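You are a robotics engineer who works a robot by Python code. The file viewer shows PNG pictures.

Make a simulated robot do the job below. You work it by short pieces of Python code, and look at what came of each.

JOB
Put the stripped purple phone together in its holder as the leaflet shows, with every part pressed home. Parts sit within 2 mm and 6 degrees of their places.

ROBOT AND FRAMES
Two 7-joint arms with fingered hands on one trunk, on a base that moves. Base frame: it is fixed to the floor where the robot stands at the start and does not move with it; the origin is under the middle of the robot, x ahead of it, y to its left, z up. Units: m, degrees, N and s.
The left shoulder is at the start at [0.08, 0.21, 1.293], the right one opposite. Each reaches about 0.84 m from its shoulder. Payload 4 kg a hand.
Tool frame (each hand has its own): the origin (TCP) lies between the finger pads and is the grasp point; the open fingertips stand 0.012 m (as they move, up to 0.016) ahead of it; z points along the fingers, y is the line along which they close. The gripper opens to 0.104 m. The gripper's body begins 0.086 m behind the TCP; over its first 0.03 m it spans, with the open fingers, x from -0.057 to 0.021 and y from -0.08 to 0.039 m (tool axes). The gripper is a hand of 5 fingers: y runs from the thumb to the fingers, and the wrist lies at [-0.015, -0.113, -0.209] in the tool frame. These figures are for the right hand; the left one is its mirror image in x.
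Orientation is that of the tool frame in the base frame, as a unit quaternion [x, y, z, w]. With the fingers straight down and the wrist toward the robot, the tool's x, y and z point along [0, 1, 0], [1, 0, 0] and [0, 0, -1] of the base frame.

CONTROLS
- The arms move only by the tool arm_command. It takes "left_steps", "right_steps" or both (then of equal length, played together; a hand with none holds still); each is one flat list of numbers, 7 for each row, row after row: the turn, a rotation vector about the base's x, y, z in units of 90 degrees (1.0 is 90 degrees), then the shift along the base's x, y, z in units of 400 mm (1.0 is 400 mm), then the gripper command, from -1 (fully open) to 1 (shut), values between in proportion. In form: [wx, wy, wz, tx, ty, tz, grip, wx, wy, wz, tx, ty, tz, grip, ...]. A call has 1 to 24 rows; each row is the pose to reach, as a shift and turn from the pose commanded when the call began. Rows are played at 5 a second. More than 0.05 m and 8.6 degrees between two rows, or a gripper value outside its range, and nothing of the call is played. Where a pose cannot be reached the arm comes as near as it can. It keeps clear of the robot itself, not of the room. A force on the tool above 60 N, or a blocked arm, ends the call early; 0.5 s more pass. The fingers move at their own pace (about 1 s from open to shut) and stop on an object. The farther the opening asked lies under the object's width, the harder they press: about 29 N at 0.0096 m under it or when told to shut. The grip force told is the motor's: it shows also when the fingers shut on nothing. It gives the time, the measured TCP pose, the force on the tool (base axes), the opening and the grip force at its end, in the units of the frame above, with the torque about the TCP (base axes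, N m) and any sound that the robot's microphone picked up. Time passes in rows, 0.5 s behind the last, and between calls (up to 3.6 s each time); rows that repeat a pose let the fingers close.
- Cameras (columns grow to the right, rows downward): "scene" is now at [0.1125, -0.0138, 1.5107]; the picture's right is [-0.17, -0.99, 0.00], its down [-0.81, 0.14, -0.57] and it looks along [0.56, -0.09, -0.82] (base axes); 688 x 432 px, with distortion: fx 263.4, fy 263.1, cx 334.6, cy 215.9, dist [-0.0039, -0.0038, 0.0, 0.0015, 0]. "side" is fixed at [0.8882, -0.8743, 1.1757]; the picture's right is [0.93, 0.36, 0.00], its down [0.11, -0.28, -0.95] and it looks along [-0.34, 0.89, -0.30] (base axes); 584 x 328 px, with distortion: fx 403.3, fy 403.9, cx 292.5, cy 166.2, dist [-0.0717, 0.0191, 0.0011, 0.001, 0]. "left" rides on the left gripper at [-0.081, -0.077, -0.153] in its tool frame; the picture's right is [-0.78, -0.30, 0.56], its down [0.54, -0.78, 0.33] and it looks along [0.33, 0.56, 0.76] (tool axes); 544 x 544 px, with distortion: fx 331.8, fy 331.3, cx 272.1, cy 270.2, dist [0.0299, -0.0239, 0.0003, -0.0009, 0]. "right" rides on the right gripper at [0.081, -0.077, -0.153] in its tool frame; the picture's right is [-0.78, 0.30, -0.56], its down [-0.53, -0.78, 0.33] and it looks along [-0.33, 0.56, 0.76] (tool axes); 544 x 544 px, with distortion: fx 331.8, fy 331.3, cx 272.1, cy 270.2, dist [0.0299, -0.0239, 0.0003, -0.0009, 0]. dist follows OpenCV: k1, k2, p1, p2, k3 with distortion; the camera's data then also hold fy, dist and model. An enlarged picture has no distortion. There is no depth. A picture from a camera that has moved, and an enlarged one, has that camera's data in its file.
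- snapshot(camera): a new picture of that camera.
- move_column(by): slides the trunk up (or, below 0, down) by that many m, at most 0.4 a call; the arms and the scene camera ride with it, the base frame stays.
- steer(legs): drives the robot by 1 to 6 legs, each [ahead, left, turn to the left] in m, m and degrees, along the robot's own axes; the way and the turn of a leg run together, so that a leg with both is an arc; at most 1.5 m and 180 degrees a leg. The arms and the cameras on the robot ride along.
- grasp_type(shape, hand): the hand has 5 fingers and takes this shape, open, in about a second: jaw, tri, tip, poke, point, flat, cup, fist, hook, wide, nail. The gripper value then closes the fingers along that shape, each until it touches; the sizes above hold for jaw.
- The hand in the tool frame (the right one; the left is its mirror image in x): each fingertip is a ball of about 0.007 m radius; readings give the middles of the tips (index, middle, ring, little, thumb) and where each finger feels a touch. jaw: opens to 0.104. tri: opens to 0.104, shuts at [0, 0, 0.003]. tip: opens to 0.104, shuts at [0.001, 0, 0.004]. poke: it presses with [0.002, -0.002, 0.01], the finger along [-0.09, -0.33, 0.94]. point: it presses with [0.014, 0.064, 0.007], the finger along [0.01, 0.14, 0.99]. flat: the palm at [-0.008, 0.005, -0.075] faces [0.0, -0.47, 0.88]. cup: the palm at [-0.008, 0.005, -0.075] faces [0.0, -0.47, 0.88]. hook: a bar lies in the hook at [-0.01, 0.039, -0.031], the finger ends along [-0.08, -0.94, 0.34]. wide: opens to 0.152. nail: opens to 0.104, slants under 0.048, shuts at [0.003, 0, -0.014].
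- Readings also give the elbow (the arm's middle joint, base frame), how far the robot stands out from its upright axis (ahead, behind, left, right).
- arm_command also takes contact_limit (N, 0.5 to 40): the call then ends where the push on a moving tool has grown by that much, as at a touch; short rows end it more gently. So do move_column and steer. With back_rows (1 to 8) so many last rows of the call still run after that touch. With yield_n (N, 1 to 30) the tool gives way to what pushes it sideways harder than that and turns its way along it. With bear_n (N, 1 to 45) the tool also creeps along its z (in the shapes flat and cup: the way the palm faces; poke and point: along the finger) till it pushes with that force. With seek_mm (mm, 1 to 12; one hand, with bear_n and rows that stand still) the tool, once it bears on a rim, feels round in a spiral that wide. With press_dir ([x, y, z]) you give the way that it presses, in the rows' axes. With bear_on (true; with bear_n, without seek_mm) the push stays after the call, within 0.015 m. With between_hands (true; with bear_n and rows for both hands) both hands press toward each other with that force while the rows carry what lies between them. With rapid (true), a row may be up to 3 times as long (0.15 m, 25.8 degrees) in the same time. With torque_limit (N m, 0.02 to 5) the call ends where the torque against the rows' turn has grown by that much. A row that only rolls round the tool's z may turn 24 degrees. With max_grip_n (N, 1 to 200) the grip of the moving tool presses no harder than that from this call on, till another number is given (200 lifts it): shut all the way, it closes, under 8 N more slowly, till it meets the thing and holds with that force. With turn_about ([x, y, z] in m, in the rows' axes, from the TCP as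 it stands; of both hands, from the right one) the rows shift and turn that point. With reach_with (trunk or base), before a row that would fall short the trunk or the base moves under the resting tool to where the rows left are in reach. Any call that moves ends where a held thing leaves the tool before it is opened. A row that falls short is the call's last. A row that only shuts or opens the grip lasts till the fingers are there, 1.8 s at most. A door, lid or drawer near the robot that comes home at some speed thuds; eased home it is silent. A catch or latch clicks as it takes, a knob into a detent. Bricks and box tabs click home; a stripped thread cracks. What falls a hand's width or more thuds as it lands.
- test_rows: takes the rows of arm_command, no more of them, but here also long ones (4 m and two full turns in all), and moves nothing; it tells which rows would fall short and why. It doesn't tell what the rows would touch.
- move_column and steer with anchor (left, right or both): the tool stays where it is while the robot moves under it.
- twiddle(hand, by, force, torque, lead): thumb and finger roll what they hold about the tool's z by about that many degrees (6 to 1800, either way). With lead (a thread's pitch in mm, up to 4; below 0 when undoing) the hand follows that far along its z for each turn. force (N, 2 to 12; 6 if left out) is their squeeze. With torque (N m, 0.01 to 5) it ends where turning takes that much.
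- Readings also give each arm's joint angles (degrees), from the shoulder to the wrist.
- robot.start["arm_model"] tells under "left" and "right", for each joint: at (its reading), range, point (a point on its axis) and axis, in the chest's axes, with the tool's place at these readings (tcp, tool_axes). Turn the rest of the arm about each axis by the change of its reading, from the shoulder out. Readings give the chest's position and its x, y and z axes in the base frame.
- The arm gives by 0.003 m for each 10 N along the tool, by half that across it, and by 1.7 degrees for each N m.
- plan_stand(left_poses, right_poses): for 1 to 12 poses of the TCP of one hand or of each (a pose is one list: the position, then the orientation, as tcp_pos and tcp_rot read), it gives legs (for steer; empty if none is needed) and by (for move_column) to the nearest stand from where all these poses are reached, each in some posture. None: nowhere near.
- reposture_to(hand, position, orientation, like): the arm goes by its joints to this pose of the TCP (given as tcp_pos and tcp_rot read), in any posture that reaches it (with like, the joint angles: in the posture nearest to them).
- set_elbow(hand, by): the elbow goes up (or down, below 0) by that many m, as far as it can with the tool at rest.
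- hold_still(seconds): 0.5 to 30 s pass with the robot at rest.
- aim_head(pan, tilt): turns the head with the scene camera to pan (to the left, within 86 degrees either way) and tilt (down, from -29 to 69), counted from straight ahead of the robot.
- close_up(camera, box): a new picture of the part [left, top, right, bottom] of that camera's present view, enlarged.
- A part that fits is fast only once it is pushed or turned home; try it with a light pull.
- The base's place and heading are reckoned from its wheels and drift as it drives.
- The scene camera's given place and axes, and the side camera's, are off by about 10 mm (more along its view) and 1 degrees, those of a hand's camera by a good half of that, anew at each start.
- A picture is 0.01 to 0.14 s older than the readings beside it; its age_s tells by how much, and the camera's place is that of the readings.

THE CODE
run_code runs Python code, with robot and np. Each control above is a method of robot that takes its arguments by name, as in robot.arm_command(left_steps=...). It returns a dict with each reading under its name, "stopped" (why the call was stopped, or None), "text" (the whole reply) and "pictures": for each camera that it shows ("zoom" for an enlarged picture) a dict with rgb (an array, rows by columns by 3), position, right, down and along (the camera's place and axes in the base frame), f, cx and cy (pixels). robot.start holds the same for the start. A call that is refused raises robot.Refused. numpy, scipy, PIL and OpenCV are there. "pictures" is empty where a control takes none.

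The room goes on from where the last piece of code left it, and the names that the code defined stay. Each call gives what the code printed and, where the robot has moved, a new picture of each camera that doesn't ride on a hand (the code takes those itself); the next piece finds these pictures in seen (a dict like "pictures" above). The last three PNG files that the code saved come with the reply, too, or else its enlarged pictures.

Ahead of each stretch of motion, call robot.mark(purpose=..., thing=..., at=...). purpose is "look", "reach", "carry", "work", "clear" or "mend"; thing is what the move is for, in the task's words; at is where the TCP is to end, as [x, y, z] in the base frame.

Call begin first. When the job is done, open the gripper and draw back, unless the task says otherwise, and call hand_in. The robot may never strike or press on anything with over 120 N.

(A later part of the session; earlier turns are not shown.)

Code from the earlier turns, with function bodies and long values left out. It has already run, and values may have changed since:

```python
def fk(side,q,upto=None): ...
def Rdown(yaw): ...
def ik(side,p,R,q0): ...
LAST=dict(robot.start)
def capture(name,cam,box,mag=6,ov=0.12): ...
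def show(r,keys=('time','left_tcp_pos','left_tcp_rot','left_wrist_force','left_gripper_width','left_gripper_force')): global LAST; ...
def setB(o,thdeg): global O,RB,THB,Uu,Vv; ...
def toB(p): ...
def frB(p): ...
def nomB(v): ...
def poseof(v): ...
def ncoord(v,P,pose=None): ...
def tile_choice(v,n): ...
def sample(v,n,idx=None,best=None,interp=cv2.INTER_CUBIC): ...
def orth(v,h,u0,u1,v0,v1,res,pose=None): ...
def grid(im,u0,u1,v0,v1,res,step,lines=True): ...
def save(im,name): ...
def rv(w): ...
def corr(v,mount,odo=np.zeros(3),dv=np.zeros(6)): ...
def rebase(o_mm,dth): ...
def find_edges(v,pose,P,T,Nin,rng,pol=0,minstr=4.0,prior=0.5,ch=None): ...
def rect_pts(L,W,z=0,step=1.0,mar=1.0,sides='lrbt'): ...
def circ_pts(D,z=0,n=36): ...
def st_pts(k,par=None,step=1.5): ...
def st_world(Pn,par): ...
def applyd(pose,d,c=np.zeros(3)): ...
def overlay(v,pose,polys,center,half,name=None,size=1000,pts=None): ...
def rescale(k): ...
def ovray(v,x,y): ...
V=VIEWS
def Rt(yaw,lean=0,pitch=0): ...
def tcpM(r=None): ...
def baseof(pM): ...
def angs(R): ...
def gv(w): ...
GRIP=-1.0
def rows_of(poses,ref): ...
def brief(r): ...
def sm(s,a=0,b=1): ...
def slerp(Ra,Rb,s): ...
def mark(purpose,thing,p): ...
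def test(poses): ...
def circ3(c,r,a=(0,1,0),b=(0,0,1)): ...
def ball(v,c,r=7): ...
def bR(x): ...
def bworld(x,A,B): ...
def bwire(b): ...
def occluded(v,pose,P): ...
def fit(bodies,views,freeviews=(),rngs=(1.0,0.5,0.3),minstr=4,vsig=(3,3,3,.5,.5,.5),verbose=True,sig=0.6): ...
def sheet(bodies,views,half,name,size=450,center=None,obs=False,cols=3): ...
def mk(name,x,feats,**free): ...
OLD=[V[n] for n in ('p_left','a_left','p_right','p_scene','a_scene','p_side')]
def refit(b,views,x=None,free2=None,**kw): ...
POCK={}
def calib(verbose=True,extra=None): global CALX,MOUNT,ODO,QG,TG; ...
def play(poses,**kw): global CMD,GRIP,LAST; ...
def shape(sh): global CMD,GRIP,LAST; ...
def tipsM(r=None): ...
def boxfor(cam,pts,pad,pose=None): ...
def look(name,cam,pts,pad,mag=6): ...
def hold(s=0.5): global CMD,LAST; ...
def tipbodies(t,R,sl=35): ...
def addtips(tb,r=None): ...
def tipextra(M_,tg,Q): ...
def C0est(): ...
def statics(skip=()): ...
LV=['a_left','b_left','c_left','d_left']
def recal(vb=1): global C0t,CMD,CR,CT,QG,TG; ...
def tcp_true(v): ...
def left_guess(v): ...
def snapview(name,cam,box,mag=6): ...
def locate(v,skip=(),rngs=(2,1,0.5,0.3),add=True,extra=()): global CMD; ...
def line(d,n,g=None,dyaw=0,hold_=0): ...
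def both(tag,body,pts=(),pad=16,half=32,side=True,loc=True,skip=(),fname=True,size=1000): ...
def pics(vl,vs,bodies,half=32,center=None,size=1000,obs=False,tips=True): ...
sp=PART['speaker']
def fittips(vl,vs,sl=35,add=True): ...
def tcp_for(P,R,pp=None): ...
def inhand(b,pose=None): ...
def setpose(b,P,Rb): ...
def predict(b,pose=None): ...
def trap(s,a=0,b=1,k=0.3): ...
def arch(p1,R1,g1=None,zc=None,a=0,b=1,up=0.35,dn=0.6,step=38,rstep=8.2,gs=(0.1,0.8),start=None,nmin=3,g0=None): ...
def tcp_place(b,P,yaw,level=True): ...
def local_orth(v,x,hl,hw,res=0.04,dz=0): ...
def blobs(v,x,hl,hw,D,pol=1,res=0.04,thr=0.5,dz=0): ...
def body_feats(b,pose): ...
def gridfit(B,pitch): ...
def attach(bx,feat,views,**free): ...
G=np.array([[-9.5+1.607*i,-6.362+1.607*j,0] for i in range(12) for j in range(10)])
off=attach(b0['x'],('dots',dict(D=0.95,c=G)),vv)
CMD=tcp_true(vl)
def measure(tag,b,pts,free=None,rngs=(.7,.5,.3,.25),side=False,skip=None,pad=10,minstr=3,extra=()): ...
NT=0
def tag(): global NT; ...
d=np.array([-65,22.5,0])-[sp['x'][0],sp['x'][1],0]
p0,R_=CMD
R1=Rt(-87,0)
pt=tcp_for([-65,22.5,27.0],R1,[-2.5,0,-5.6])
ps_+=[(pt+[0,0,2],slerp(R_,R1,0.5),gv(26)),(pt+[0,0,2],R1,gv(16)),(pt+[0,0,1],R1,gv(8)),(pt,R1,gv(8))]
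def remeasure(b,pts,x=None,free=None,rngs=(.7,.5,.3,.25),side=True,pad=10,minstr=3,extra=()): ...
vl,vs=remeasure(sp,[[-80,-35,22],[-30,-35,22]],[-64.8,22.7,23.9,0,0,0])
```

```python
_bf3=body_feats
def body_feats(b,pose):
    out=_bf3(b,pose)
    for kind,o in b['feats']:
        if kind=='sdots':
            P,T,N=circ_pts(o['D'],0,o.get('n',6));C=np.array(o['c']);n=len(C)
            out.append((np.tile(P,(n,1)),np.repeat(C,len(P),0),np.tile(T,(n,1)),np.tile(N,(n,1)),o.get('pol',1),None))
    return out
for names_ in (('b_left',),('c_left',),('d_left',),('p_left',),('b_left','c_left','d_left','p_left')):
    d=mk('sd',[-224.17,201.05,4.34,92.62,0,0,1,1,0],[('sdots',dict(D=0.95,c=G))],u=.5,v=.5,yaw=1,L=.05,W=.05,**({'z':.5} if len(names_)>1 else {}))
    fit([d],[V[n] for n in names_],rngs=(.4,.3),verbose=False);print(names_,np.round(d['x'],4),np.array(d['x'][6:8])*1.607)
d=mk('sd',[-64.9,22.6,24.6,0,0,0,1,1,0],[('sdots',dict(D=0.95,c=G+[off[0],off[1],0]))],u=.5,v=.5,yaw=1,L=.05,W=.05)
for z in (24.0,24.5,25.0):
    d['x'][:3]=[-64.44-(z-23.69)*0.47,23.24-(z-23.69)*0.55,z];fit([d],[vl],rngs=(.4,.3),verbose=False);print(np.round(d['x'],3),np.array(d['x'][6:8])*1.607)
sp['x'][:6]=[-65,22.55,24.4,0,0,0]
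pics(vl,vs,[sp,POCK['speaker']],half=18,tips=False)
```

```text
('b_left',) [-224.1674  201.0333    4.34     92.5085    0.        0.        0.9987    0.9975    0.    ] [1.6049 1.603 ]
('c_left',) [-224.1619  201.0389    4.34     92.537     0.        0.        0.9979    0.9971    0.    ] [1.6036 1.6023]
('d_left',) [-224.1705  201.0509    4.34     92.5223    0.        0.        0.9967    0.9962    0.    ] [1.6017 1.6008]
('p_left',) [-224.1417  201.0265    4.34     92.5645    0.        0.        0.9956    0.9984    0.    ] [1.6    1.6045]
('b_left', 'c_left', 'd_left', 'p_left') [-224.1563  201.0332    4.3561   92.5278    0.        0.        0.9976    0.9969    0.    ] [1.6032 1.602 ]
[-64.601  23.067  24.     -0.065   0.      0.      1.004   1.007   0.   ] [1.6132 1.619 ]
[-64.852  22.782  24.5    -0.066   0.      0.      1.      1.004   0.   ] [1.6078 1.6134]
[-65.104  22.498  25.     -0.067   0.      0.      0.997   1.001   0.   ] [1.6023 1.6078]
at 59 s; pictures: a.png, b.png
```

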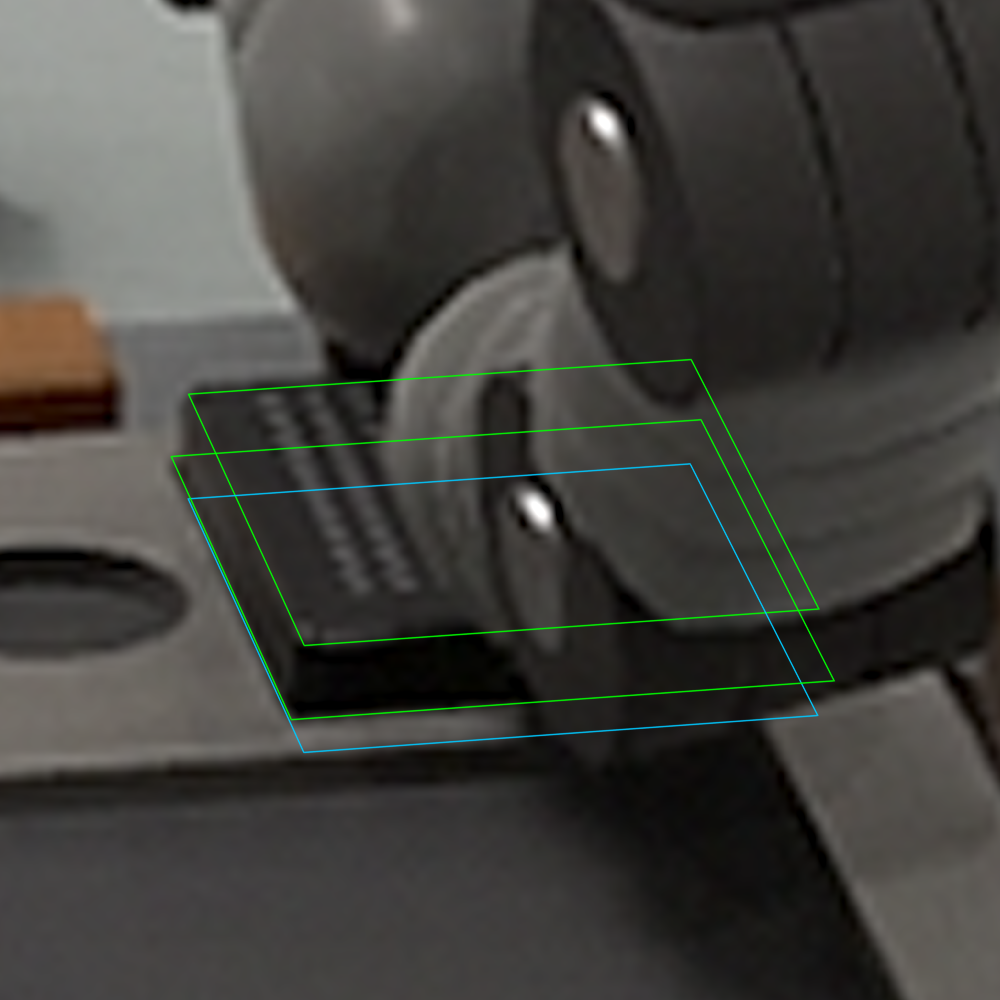

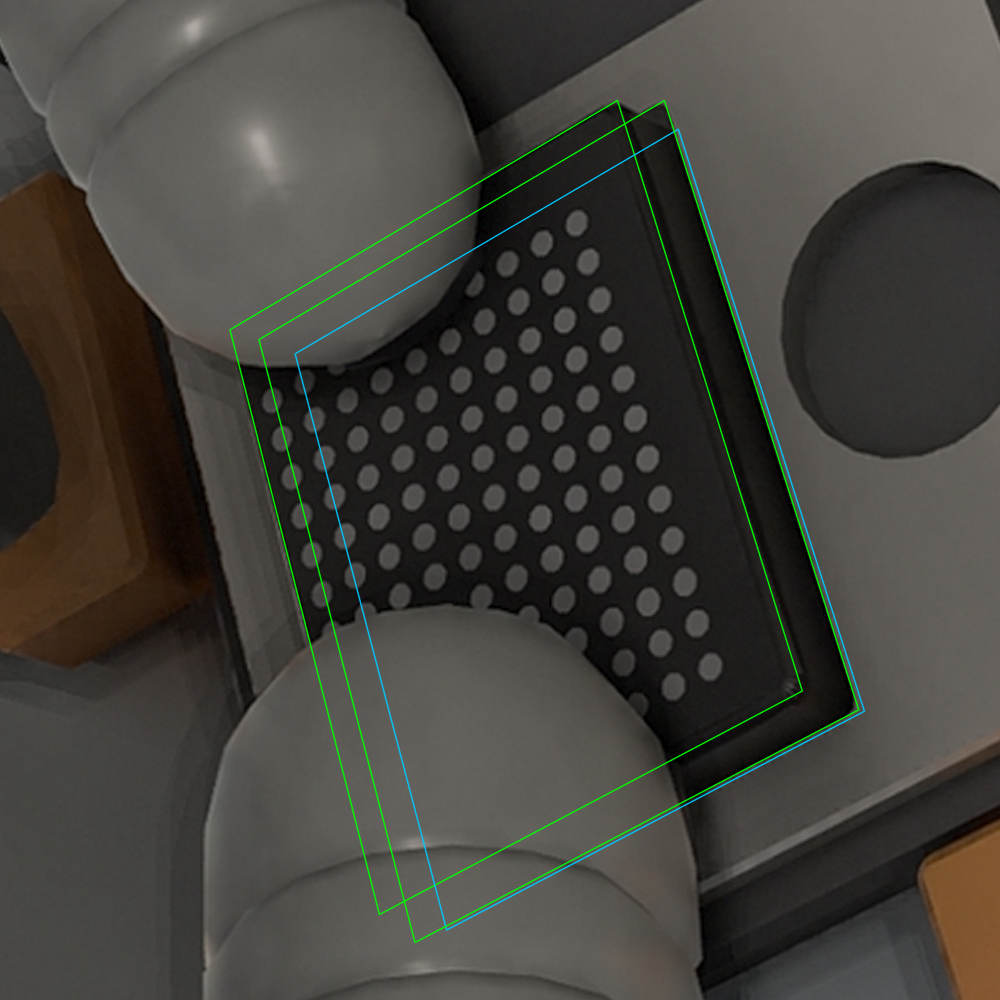

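```python
G=G*(1.6025/1.607)
sp['feats']=[('dots',dict(D=0.95,c=G+[off[0],off[1],0.37]))];sp['x'][:6]=[-65.05,22.5,24.63,0,0,0]
def sagged(F=None):
    """commanded pose after a push: the arm has given way"""
    global CMD
    F=RB.T@np.array(LAST['left_wrist_force']) if F is None else np.array(F)
    CMD=(CMD[0]-F*[0.15,0.15,0.3],CMD[1])
sagged([0,0,15]);print(CMD[0])
R1=CMD[1];pt=tcp_for([-65,22.5,27.5],R1,[-2.5,0,-5.6])
mark('work','loudspeaker',pt-[0,0,4])
p0=CMD[0]
r=play([(p0+[0,0,4],R1,GRIP),(pt,R1,GRIP),(pt,R1,gv(20)),(pt,R1,gv(31)),(pt,R1,gv(31))])
r=play(line([0,0,-7],5),contact_limit=2)
r=play([(CMD[0],CMD[1],1.0)],max_grip_n=6)
r=play(line([0,0,2.4],4,hold_=2),contact_limit=3)
vl,vs=remeasure(sp,[[-80,-35,22],[-30,-35,22]],rngs=(1,.7,.4,.25),side=False)
pics(vl,None,[sp,POCK['speaker']],half=20,tips=False)
```

```text
[-65.7203  25.6183  14.6067]
t=60.3 stop: None | tcp [-64.93  22.74  20.63] ang [-86.93  -0.43   0.  ] F [-0.7 -0.5 -1. ] w 30.3 gf 0.1 idx [ -2.9  22.9 -13.8] th [ -2.7 -23.8 -14.6]
   > left_mean force: [-0.23, -0.04, 0.18]
   > left joints allow a turn about the tool's z of: [150.0, -180.0]
    err [ 0.19 -2.27 -1.28] [-0.55  0.15  0.02]
t=62.2 stop: stopped in row 5 (left hand): the force on the tool changed by as much as was asked; the commanded pose now lies on the row's line, as far along as the tool got | tcp [-65.09  22.85  14.23] ang [-86.93  -0.43   0.  ] F [-0.1 -0.5  2.1] w 30.7 gf 0.1 idx [ -1.6  22.3 -14.2] th [ -2.7 -23.8 -14.6]
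   > left_touch: [[-0.0057, 0.0186, -0.0069], -, -, -, -]
   > left joints allow a turn about the tool's z of: [140.0, -180.0]
   > stopped in row 5 (left hand): the force on the tool changed by as much as was asked; the commanded pose now lies on the row's line, as far along as the tool got
    err [-0.16  0.12  0.6 ] [0. 0. 0.]
t=63.3 stop: None | tcp [-65.14  22.77  14.43] ang [-86.82  -0.54  -0.03] F [ 0.8 -0.6  0.5] w 25.6 gf 6.5 idx [ -2.   20.  -12.9] th [ -2.3 -20.6 -15.2]
   > left_mean force: [-0.12, 0.25, 1.13]
   > left_touch: [[0.0007, 0.0151, -0.0079], -, -, -, [0.0012, -0.0159, -0.0076]]
   > left joints allow a turn about the tool's z of: [140.0, -180.0]
    err [-0.06 -0.08  0.2 ] [-0.11  0.03  0.11]
t=64.7 stop: None | tcp [-65.12  24.07  15.93] ang [-86.93  -0.54  -0.03] F [-0.2 -0.2  0.1] w 25.1 gf 6.0 idx [ -2.9  19.9 -12.9] th [ -2.3 -20.6 -15.2]
   > left_mean force: [-0.21, -0.09, -0.17]
   > left_touch: [[0.0021, 0.0154, -0.0079], -, -, -, [0.0016, -0.0163, -0.0075]]
   > left joints allow a turn about the tool's z of: [140.0, -180.0]
    err [ 0.03  1.3  -0.9 ] [-0.   -0.   -0.11]
view v4_left [-0.27 -0.18 -0.69 -0.27 -0.15  0.01] sd [0.17 0.15 0.14 0.05 0.07 0.03] inl 323/357 med 0.31
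   true tcp [-64.91  23.46  14.74] [-86.89  -0.75   0.03]  read-true [-0.21  0.61  1.19] [-0.04  0.21 -0.06]
speaker  [-65.03  22.29  24.66   0.14   0.25   0.29  23.65  18.62   4.11] sd [0.05 0.06 0.04 0.11 0.08 0.08] v4_left:678/0.25
at 65 s; pictures: scene, side, b.png
```

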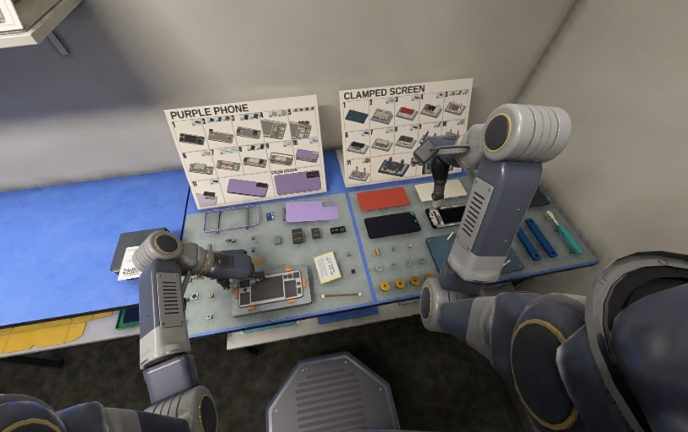

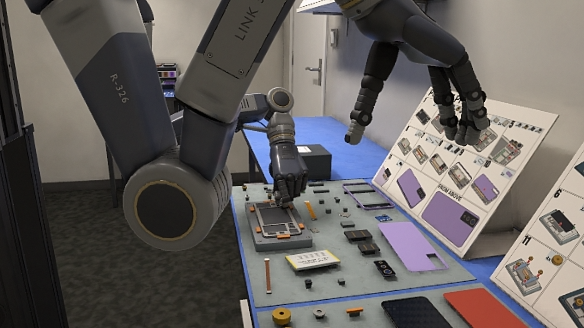

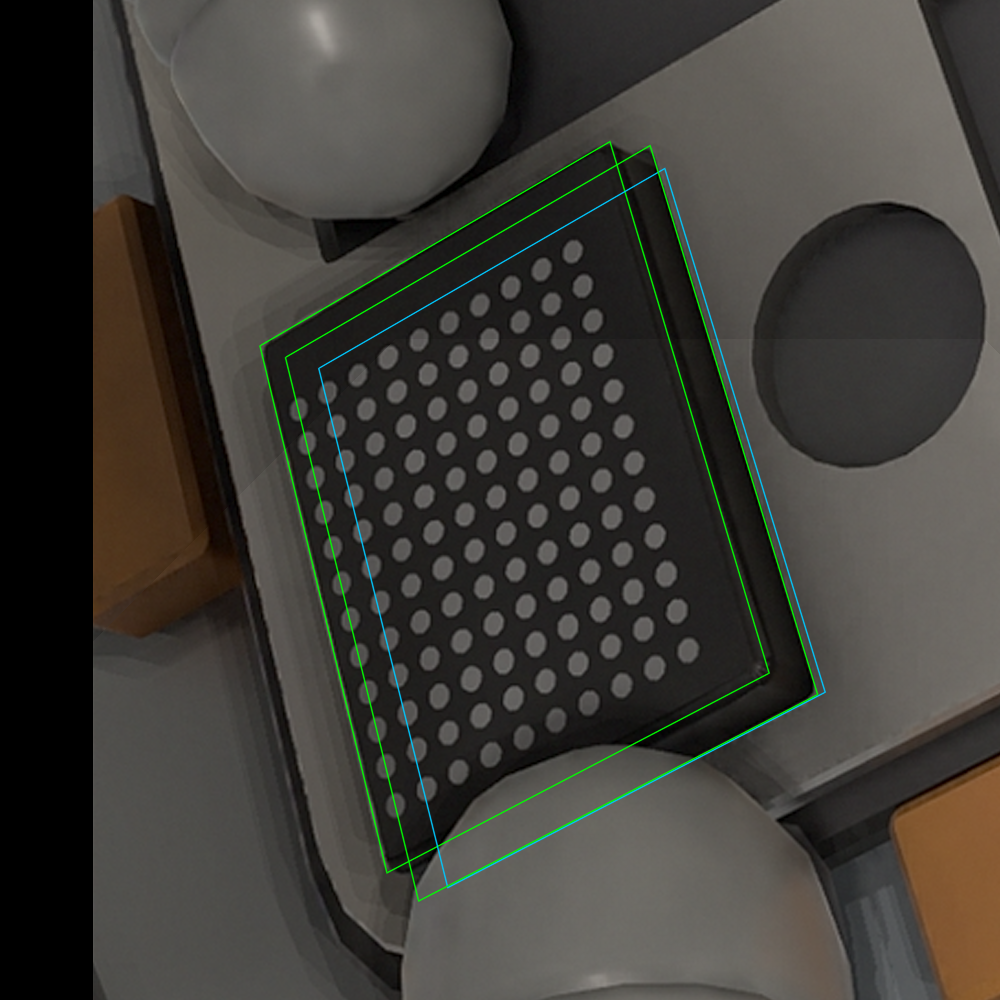

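```python
r=play(line([0,0,2.0],3,hold_=3))
r=play(line([0,0,1.8],4,hold_=3),contact_limit=3)
vl,vs=remeasure(sp,[[-80,-35,22],[-30,-35,22]],rngs=(1,.7,.4,.25),side=True)
pics(vl,vs,[sp,POCK['speaker']],half=20,tips=False)
```

```text
t=65.9 stop: None | tcp [-65.92  23.04  17.33] ang [-86.93  -0.54  -0.03] F [0.4 0.1 0.2] w 25.1 gf 6.7 idx [ -2.9  19.9 -12.9] th [ -2.3 -20.6 -15.2]
   > left_mean force: [0.17, 0.48, -0.31]
   > left_touch: [[0.0016, 0.015, -0.0083], -, -, -, [0.0008, -0.0161, -0.0065]]
   > left joints allow a turn about the tool's z of: [140.0, -180.0]
    err [-1.01 -0.41  0.59] [ 0.2   0.08 -0.04]
t=67.5 stop: None | tcp [-64.29  22.43  19.43] ang [-86.93  -0.54  -0.03] F [-0.1 -0.4 -0.8] w 25.1 gf 5.7 idx [ -2.9  19.9 -12.9] th [ -2.3 -20.6 -15.2]
   > left_mean force: [0.02, -0.13, -0.43]
   > left_touch: [[0.0012, 0.0156, -0.0081], -, -, -, [0.0008, -0.0154, -0.0065]]
   > left joints allow a turn about the tool's z of: [150.0, -180.0]
    err [ 1.63 -0.61  0.3 ] [0. 0. 0.]
view v5_left [ 0.    3.04 -2.24 -0.91  0.    0.36] sd [0.2  0.21 0.18 0.08 0.08 0.03] inl 178/352 med 0.98
   true tcp [-64.85  23.49  15.24] [-86.57  -1.43  -0.06]  read-true [ 0.56 -1.06  4.19] [-0.37  0.89  0.02]
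speaker  [-64.72  22.52  24.63   0.5    2.19   0.34  23.65  18.62   4.11] sd [0.02 0.02 0.04 0.04 0.08 0.07] v5_left:681/0.25 v5_side:38/0.95
at 68 s; pictures: scene, side, a.png, b.png
```

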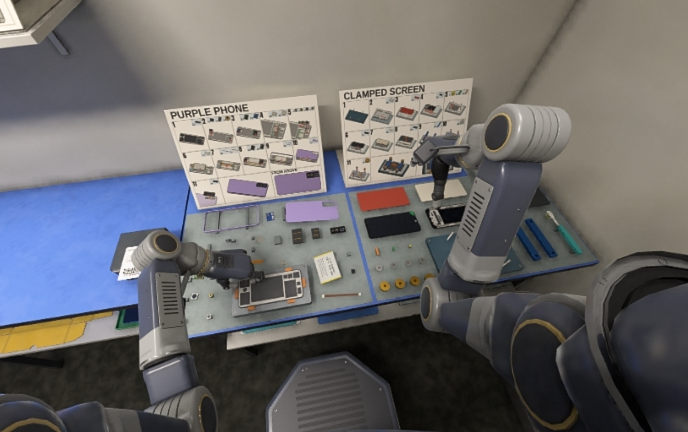

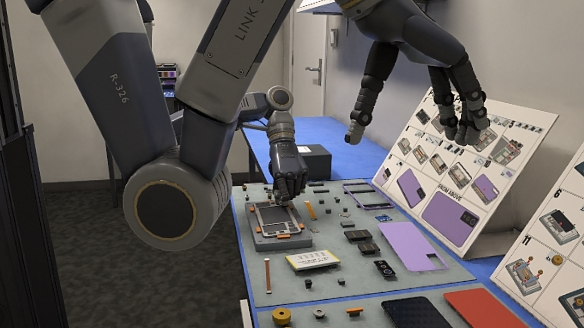

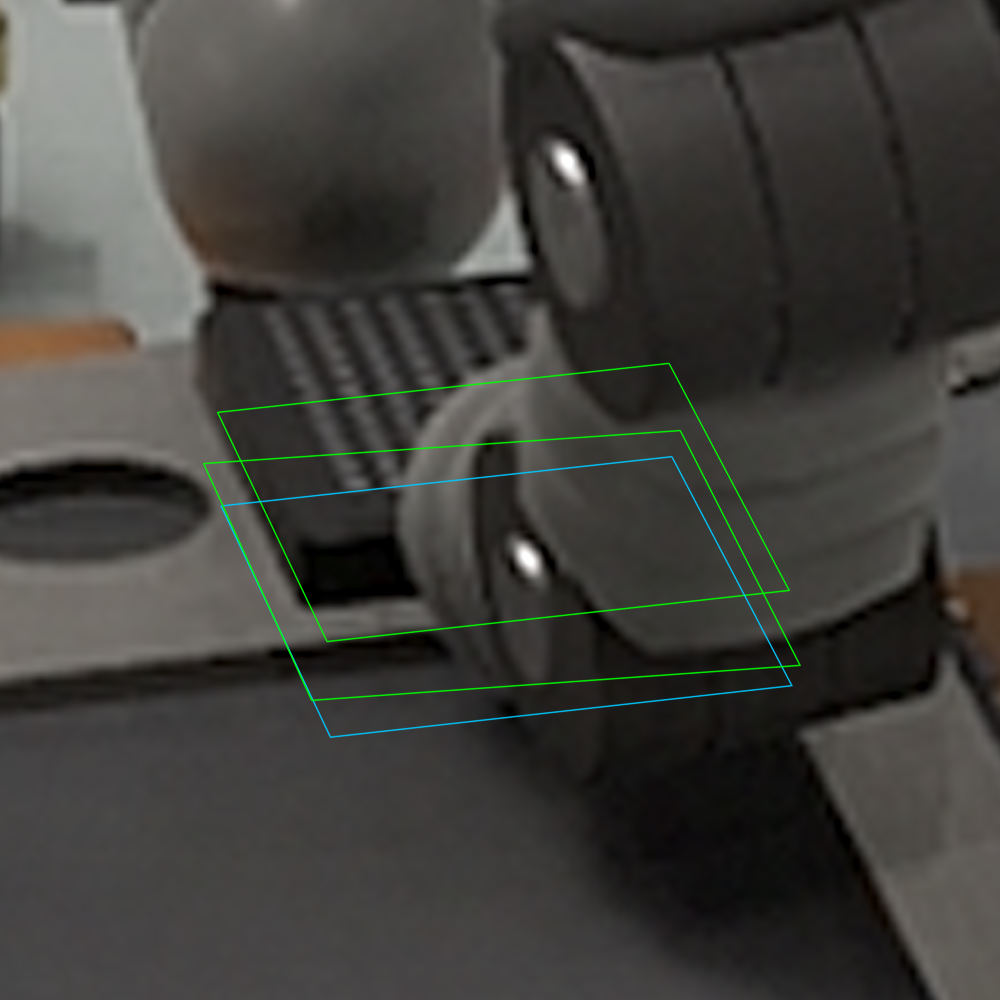

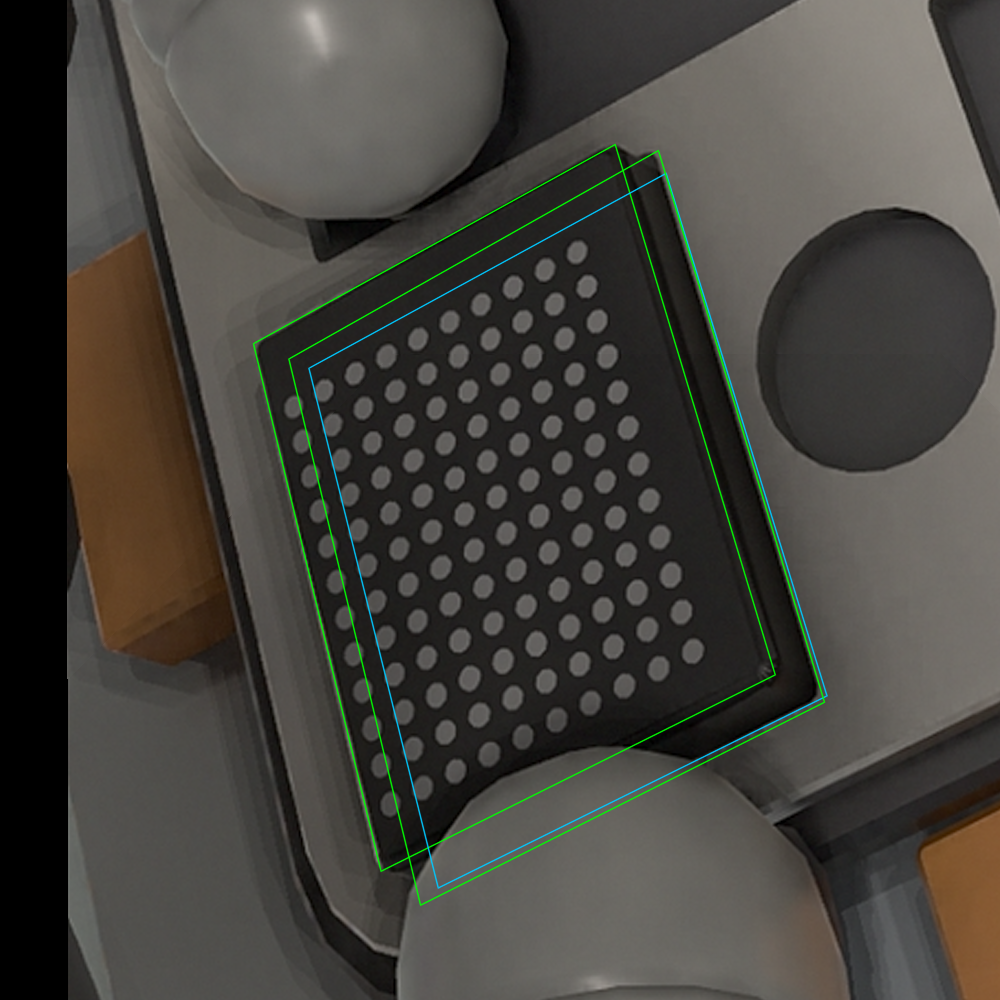

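```python
LV.remove(vl['name'])
v1=look(tag()+'_side','side',[[-90,-45,22],[-90,45,22],[90,45,22],[90,-45,22]],8)
overlay(v1,v1['pose'],sum([bwire(b) for b in POCK.values()],[]),[10,0,22],75,'a.png',1300)
v2=look(tag()+'_scene','scene',[[-90,-45,22],[-90,45,22],[90,45,22],[90,-45,22]],15)
overlay(v2,v2['pose'],[],[0,0,22],110,'b.png',1100);
```

```text
at 68 s; pictures: a.png, b.png
```

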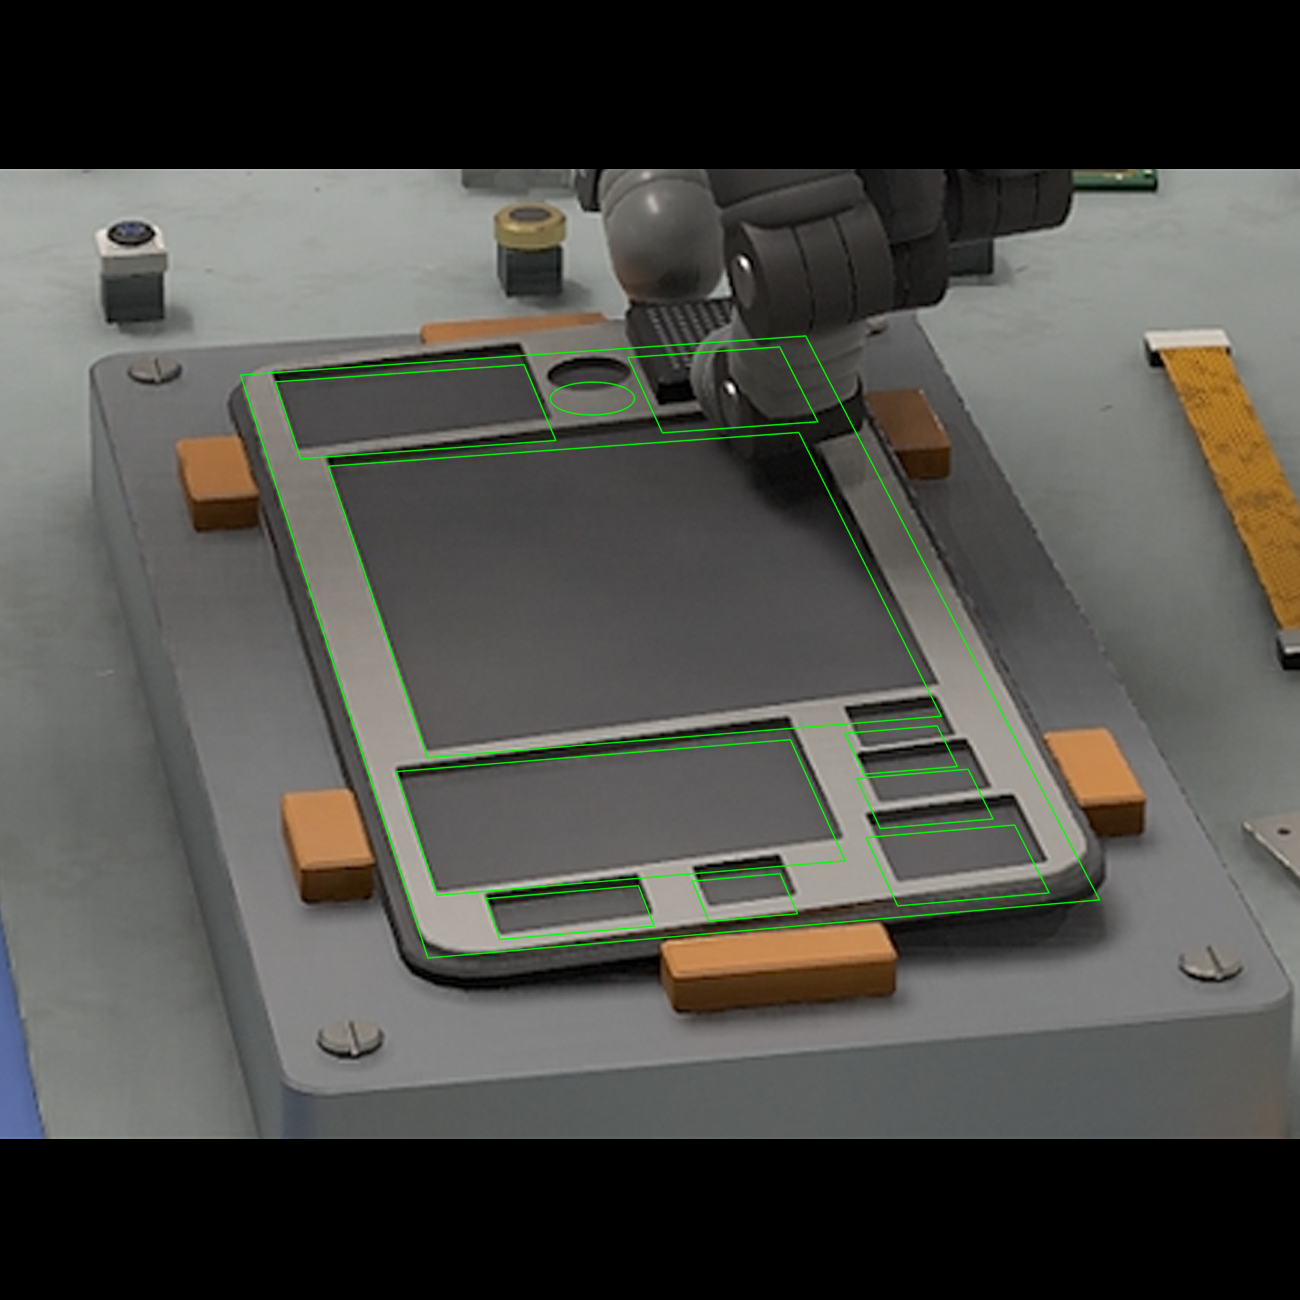

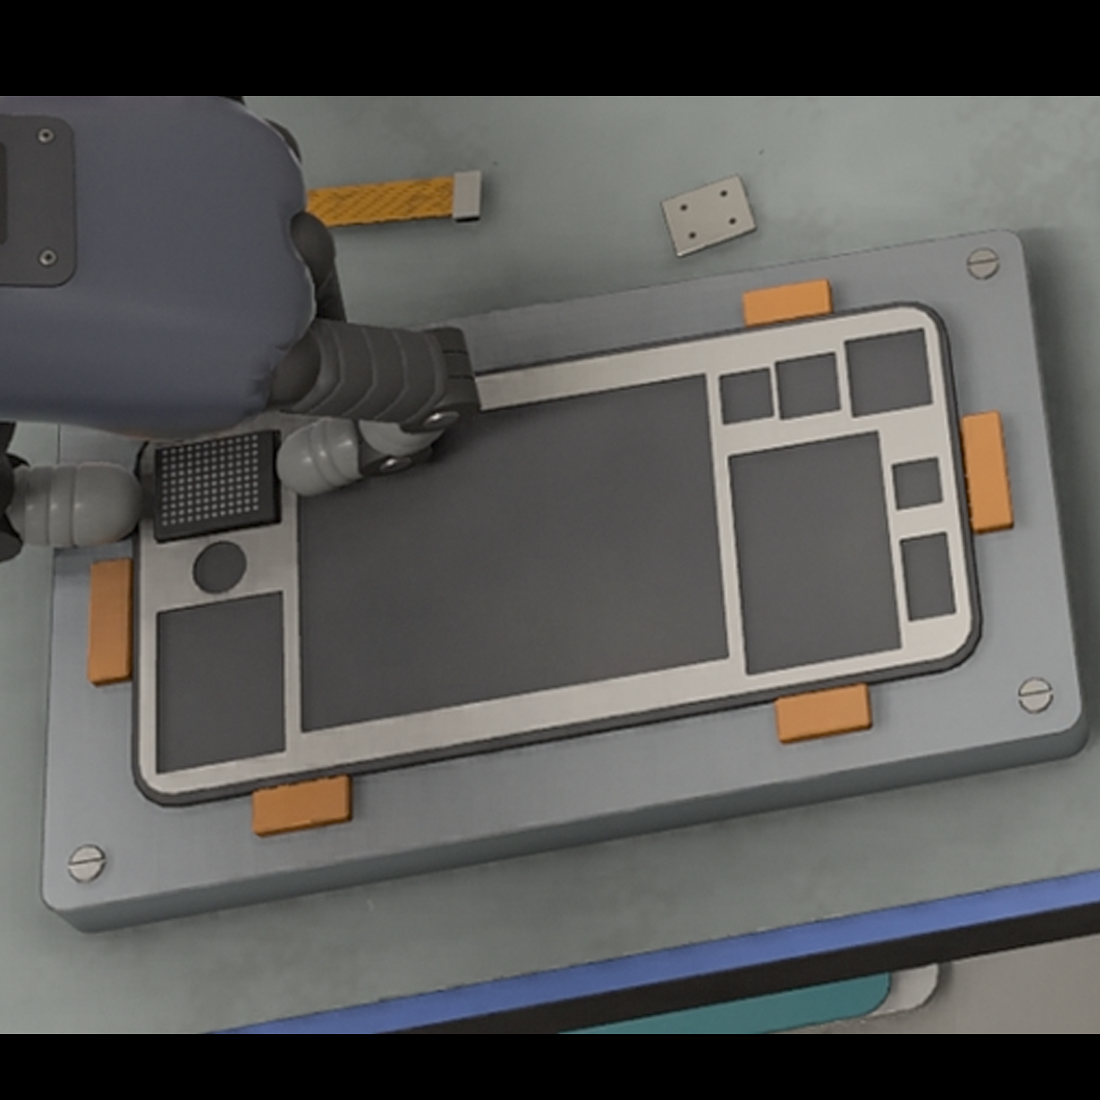

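```python
CMD=tcpM()
mark('mend','chassis',CMD[0]-[0,0,5])
r=play(line([0,0,-8],8),contact_limit=3)
v1=look(tag()+'_side','side',[[-90,-45,22],[-90,45,22],[90,45,22],[90,-45,22]],8)
overlay(v1,v1['pose'],sum([bwire(b) for b in POCK.values()],[]),[10,0,22],75,'a.png',1300);
```

```text
t=69.4 stop: stopped in row 7 (left hand): the force on the tool changed by as much as was asked; the commanded pose now lies on the row's line, as far along as the tool got | tcp [-65.78  23.07  15.03] ang [-86.93  -0.47   0.11] F [0.3 0.9 1.3] w 25.4 gf 6.2 idx [ -2.9  19.9 -12.9] th [ -2.3 -20.6 -15.2]
   > left_touch: [[0.0011, 0.015, -0.0072], -, -, -, [0.0012, -0.0153, -0.0068]]
   > left joints allow a turn about the tool's z of: [140.0, -180.0]
   > stopped in row 7 (left hand): the force on the tool changed by as much as was asked; the commanded pose now lies on the row's line, as far along as the tool got
    err [-1.49  0.64  3.6 ] [ 0.08 -0.14  0.  ]
at 69 s; pictures: scene, side, a.png
```

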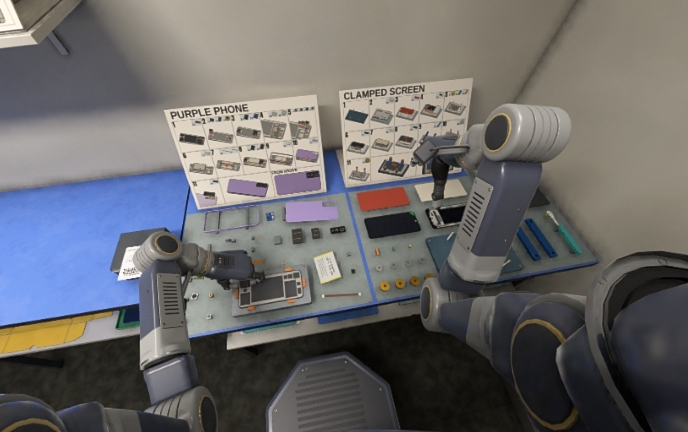

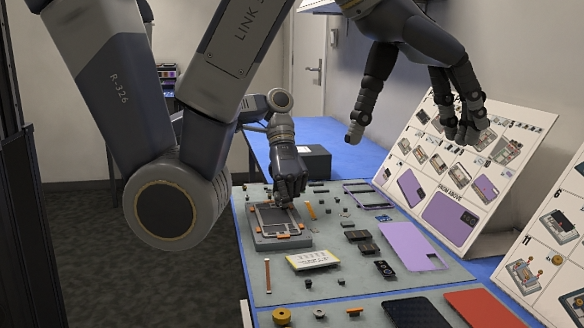

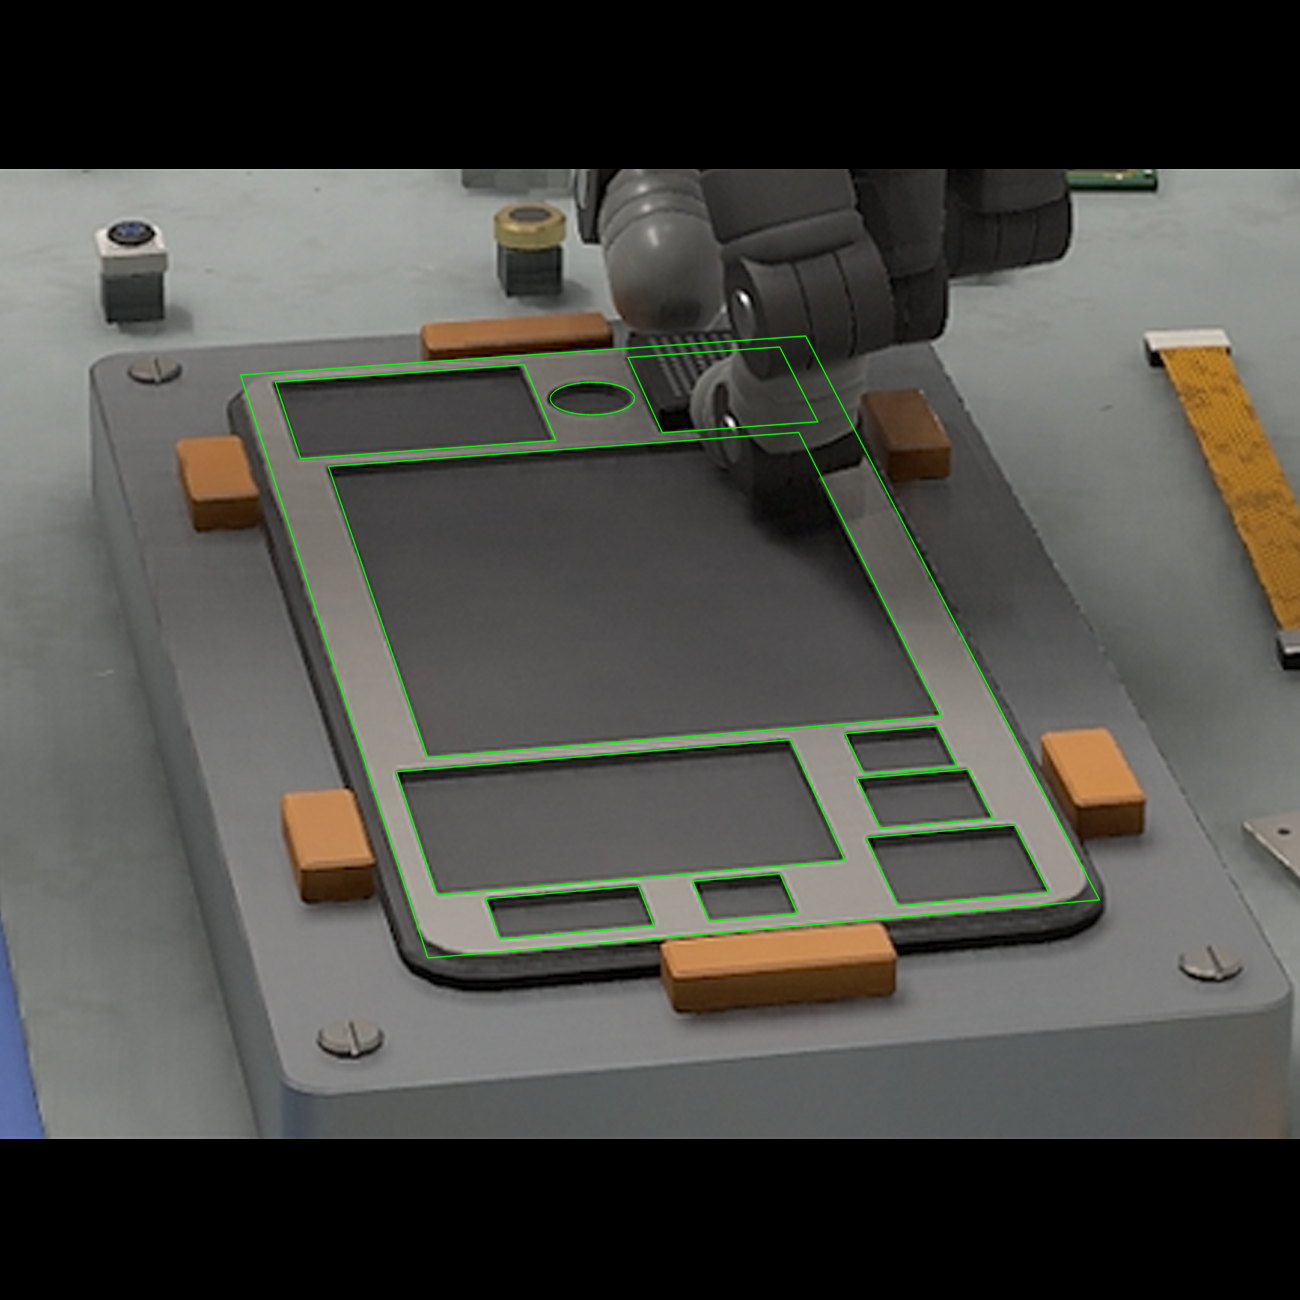

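```python
p0,R_=CMD
mark('work','loudspeaker',p0+[0,0,4])
r=play([(p0,R_,gv(34)),(p0+[0,0,1],R_,gv(34)),(p0+[0,0,2.9],R_,gv(34)),(p0+[0,0,2.9],R_,gv(34))])
r=play([(CMD[0],CMD[1],1.0)],max_grip_n=6)
vl,vs=remeasure(sp,[[-80,-35,22],[-30,-35,22]],[-65.05,22.5,24.63,0,0,0],rngs=(.7,.4,.25),side=False)
```

```text
t=71.3 stop: None | tcp [-65.92  22.68  17.22] ang [-86.93  -0.43   0.  ] F [ 0.5 -0.5  0.3] w 34.5 gf 0.1 idx [ -2.3  23.9 -14.5] th [ -1.1 -25.2 -14.4]
   > left joints allow a turn about the tool's z of: [140.0, -180.0]
    err [-0.14 -0.39 -0.7 ] [ 0.03  0.11 -0.  ]
t=73.0 stop: None | tcp [-66.03  22.88  17.22] ang [-86.93  -0.43   0.  ] F [0.2 1.3 0.7] w 17.4 gf 5.8 idx [ -3.4  15.2 -13.7] th [ -2.2 -17.8 -14.3]
   > left_mean force: [0.41, -0.19, 0.34]
   > left_touch: [[0.003, 0.0109, -0.0072], -, -, -, [0.0016, -0.0129, -0.0067]]
   > left joints allow a turn about the tool's z of: [140.0, -180.0]
    err [-0.11  0.19  0.  ] [0. 0. 0.]
view v9_left [ 0.16  1.12  0.37  0.25  0.07 -0.34] sd [0.17 0.15 0.14 0.06 0.06 0.03] inl 325/369 med 0.33
   true tcp [-64.66  24.11  17.54] [-87.24  -0.17  -0.1 ]  read-true [-1.37 -1.23 -0.32] [ 0.31 -0.26  0.1 ]
speaker  [-65.28  22.26  24.77   0.66   0.38  -0.05  23.65  18.62   4.11] sd [0.07 0.08 0.05 0.14 0.1  0.1 ] v9_left:549/0.26
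at 73 s; pictures: scene, side, 431_zoom.png, 432_zoom.png, 433_zoom.png
```

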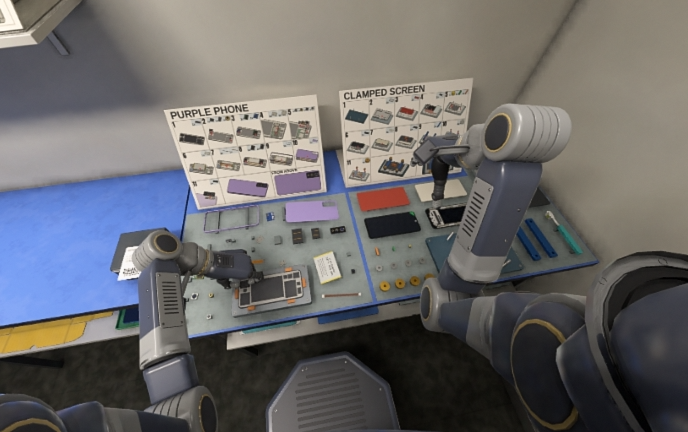

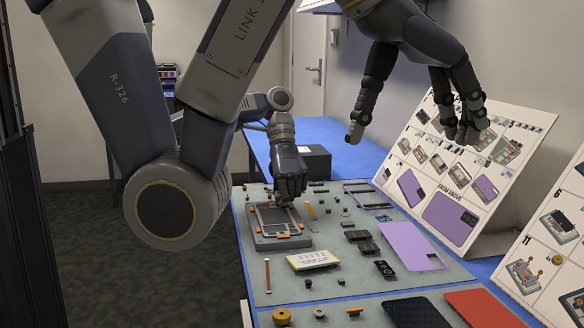

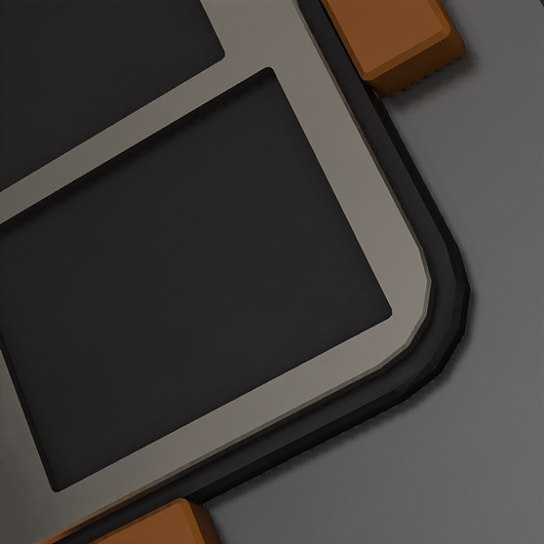

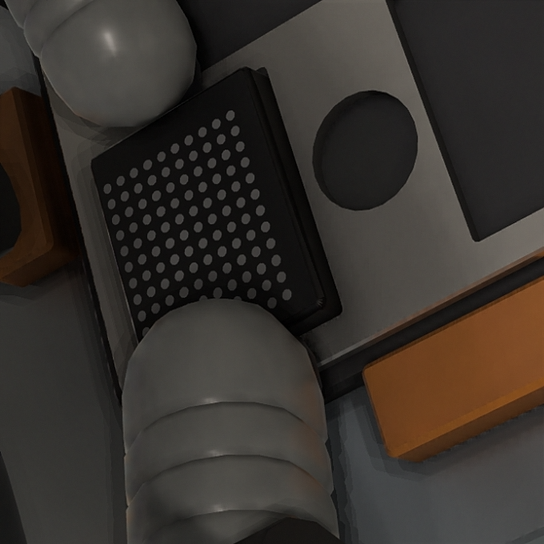

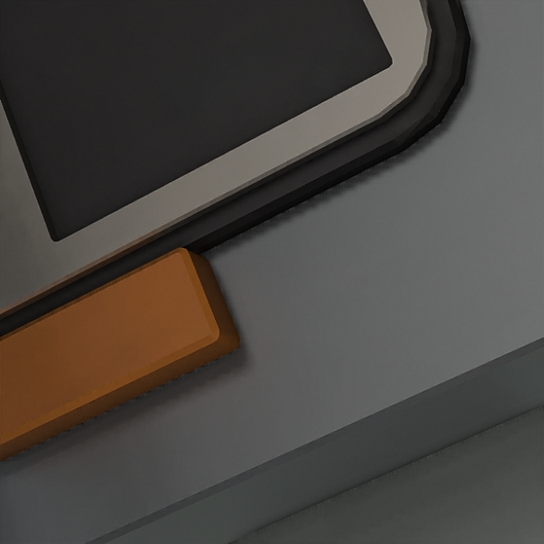

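```python
CH=mk('chassis',[0,0,21.8,0,0,0,160.6,72.6,0],[('rect',dict(L=b['x'][6],W=b['x'][7],c=[b['x'][0],b['x'][1],0],pol=1 if k=='rim' else -1,mar=9 if k=='rim' else 1,step=1.5 if b['x'][6]>50 else 0.8)) if k!='motor' else ('circ',dict(D=10.53,c=[-65,6,0],pol=-1)) for k,b in POCK.items()])
CHK=list(POCK)
def chassis_pose(views=None,free=None,rngs=(2,1,.5,.3)):
    if views is None: views=[look(tag()+'_side','side',[[-80,-36,22],[-80,36,22],[80,36,22],[80,-36,22]],5)]
    CH['free']=free or dict(u=.3,v=1,z=1,yaw=.5,rx=2,ry=1);fit([CH],views,rngs=rngs);return views
vv=chassis_pose()
r=play(line([0,0,1.2],3,hold_=2),contact_limit=3)
vv=chassis_pose()
vl,vs=remeasure(sp,[[-80,-35,22],[-30,-35,22]],rngs=(1,.7,.4,.25),side=False,)
overlay(vv[0],vv[0]['pose'],bwire(POCK['speaker'])+bwire(POCK['motor'])+bwire(POCK['battery']),[-60,15,22],25,'a.png',1000);
```

```text
chassis  [  0.13  -0.09  22.06   0.37  -0.07  -0.05 160.6   72.6    0.  ] sd [0.21 0.04 0.1  0.01 0.03 0.01] v10_side:1069/0.06
t=74.1 stop: None | tcp [-65.2   24.12  18.73] ang [-86.93  -0.43   0.  ] F [ 0.9 -0.   0.6] w 17.4 gf 6.3 idx [ -3.4  15.2 -13.7] th [ -2.2 -17.8 -14.3]
   > left_mean force: [0.99, -0.37, -0.42]
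   > left_touch: [[0.0016, 0.0107, -0.0075], -, -, -, [0.0012, -0.013, -0.0072]]
   > left joints allow a turn about the tool's z of: [150.0, -180.0]
    err [-0.54  0.02 -0.01] [-0.25 -0.11  0.31]
chassis  [  0.21  -0.1   22.1    0.37  -0.08  -0.05 160.6   72.6    0.  ] sd [0.21 0.04 0.1  0.01 0.03 0.01] v11_side:1073/0.06
view v12_left [ 0.12  0.33 -0.1   0.24  0.11 -0.31] sd [0.16 0.15 0.13 0.06 0.06 0.03] inl 328/364 med 0.34
   true tcp [-64.69  24.14  18.67] [-87.25  -0.18  -0.04]  read-true [-0.51 -0.01  0.06] [ 0.31 -0.25  0.04]
speaker  [-65.36  22.21  25.75   0.93   2.14  -0.71  23.65  18.62   4.11] sd [0.07 0.08 0.05 0.14 0.1  0.11] v12_left:550/0.27
at 74 s; pictures: scene, side, a.png
```

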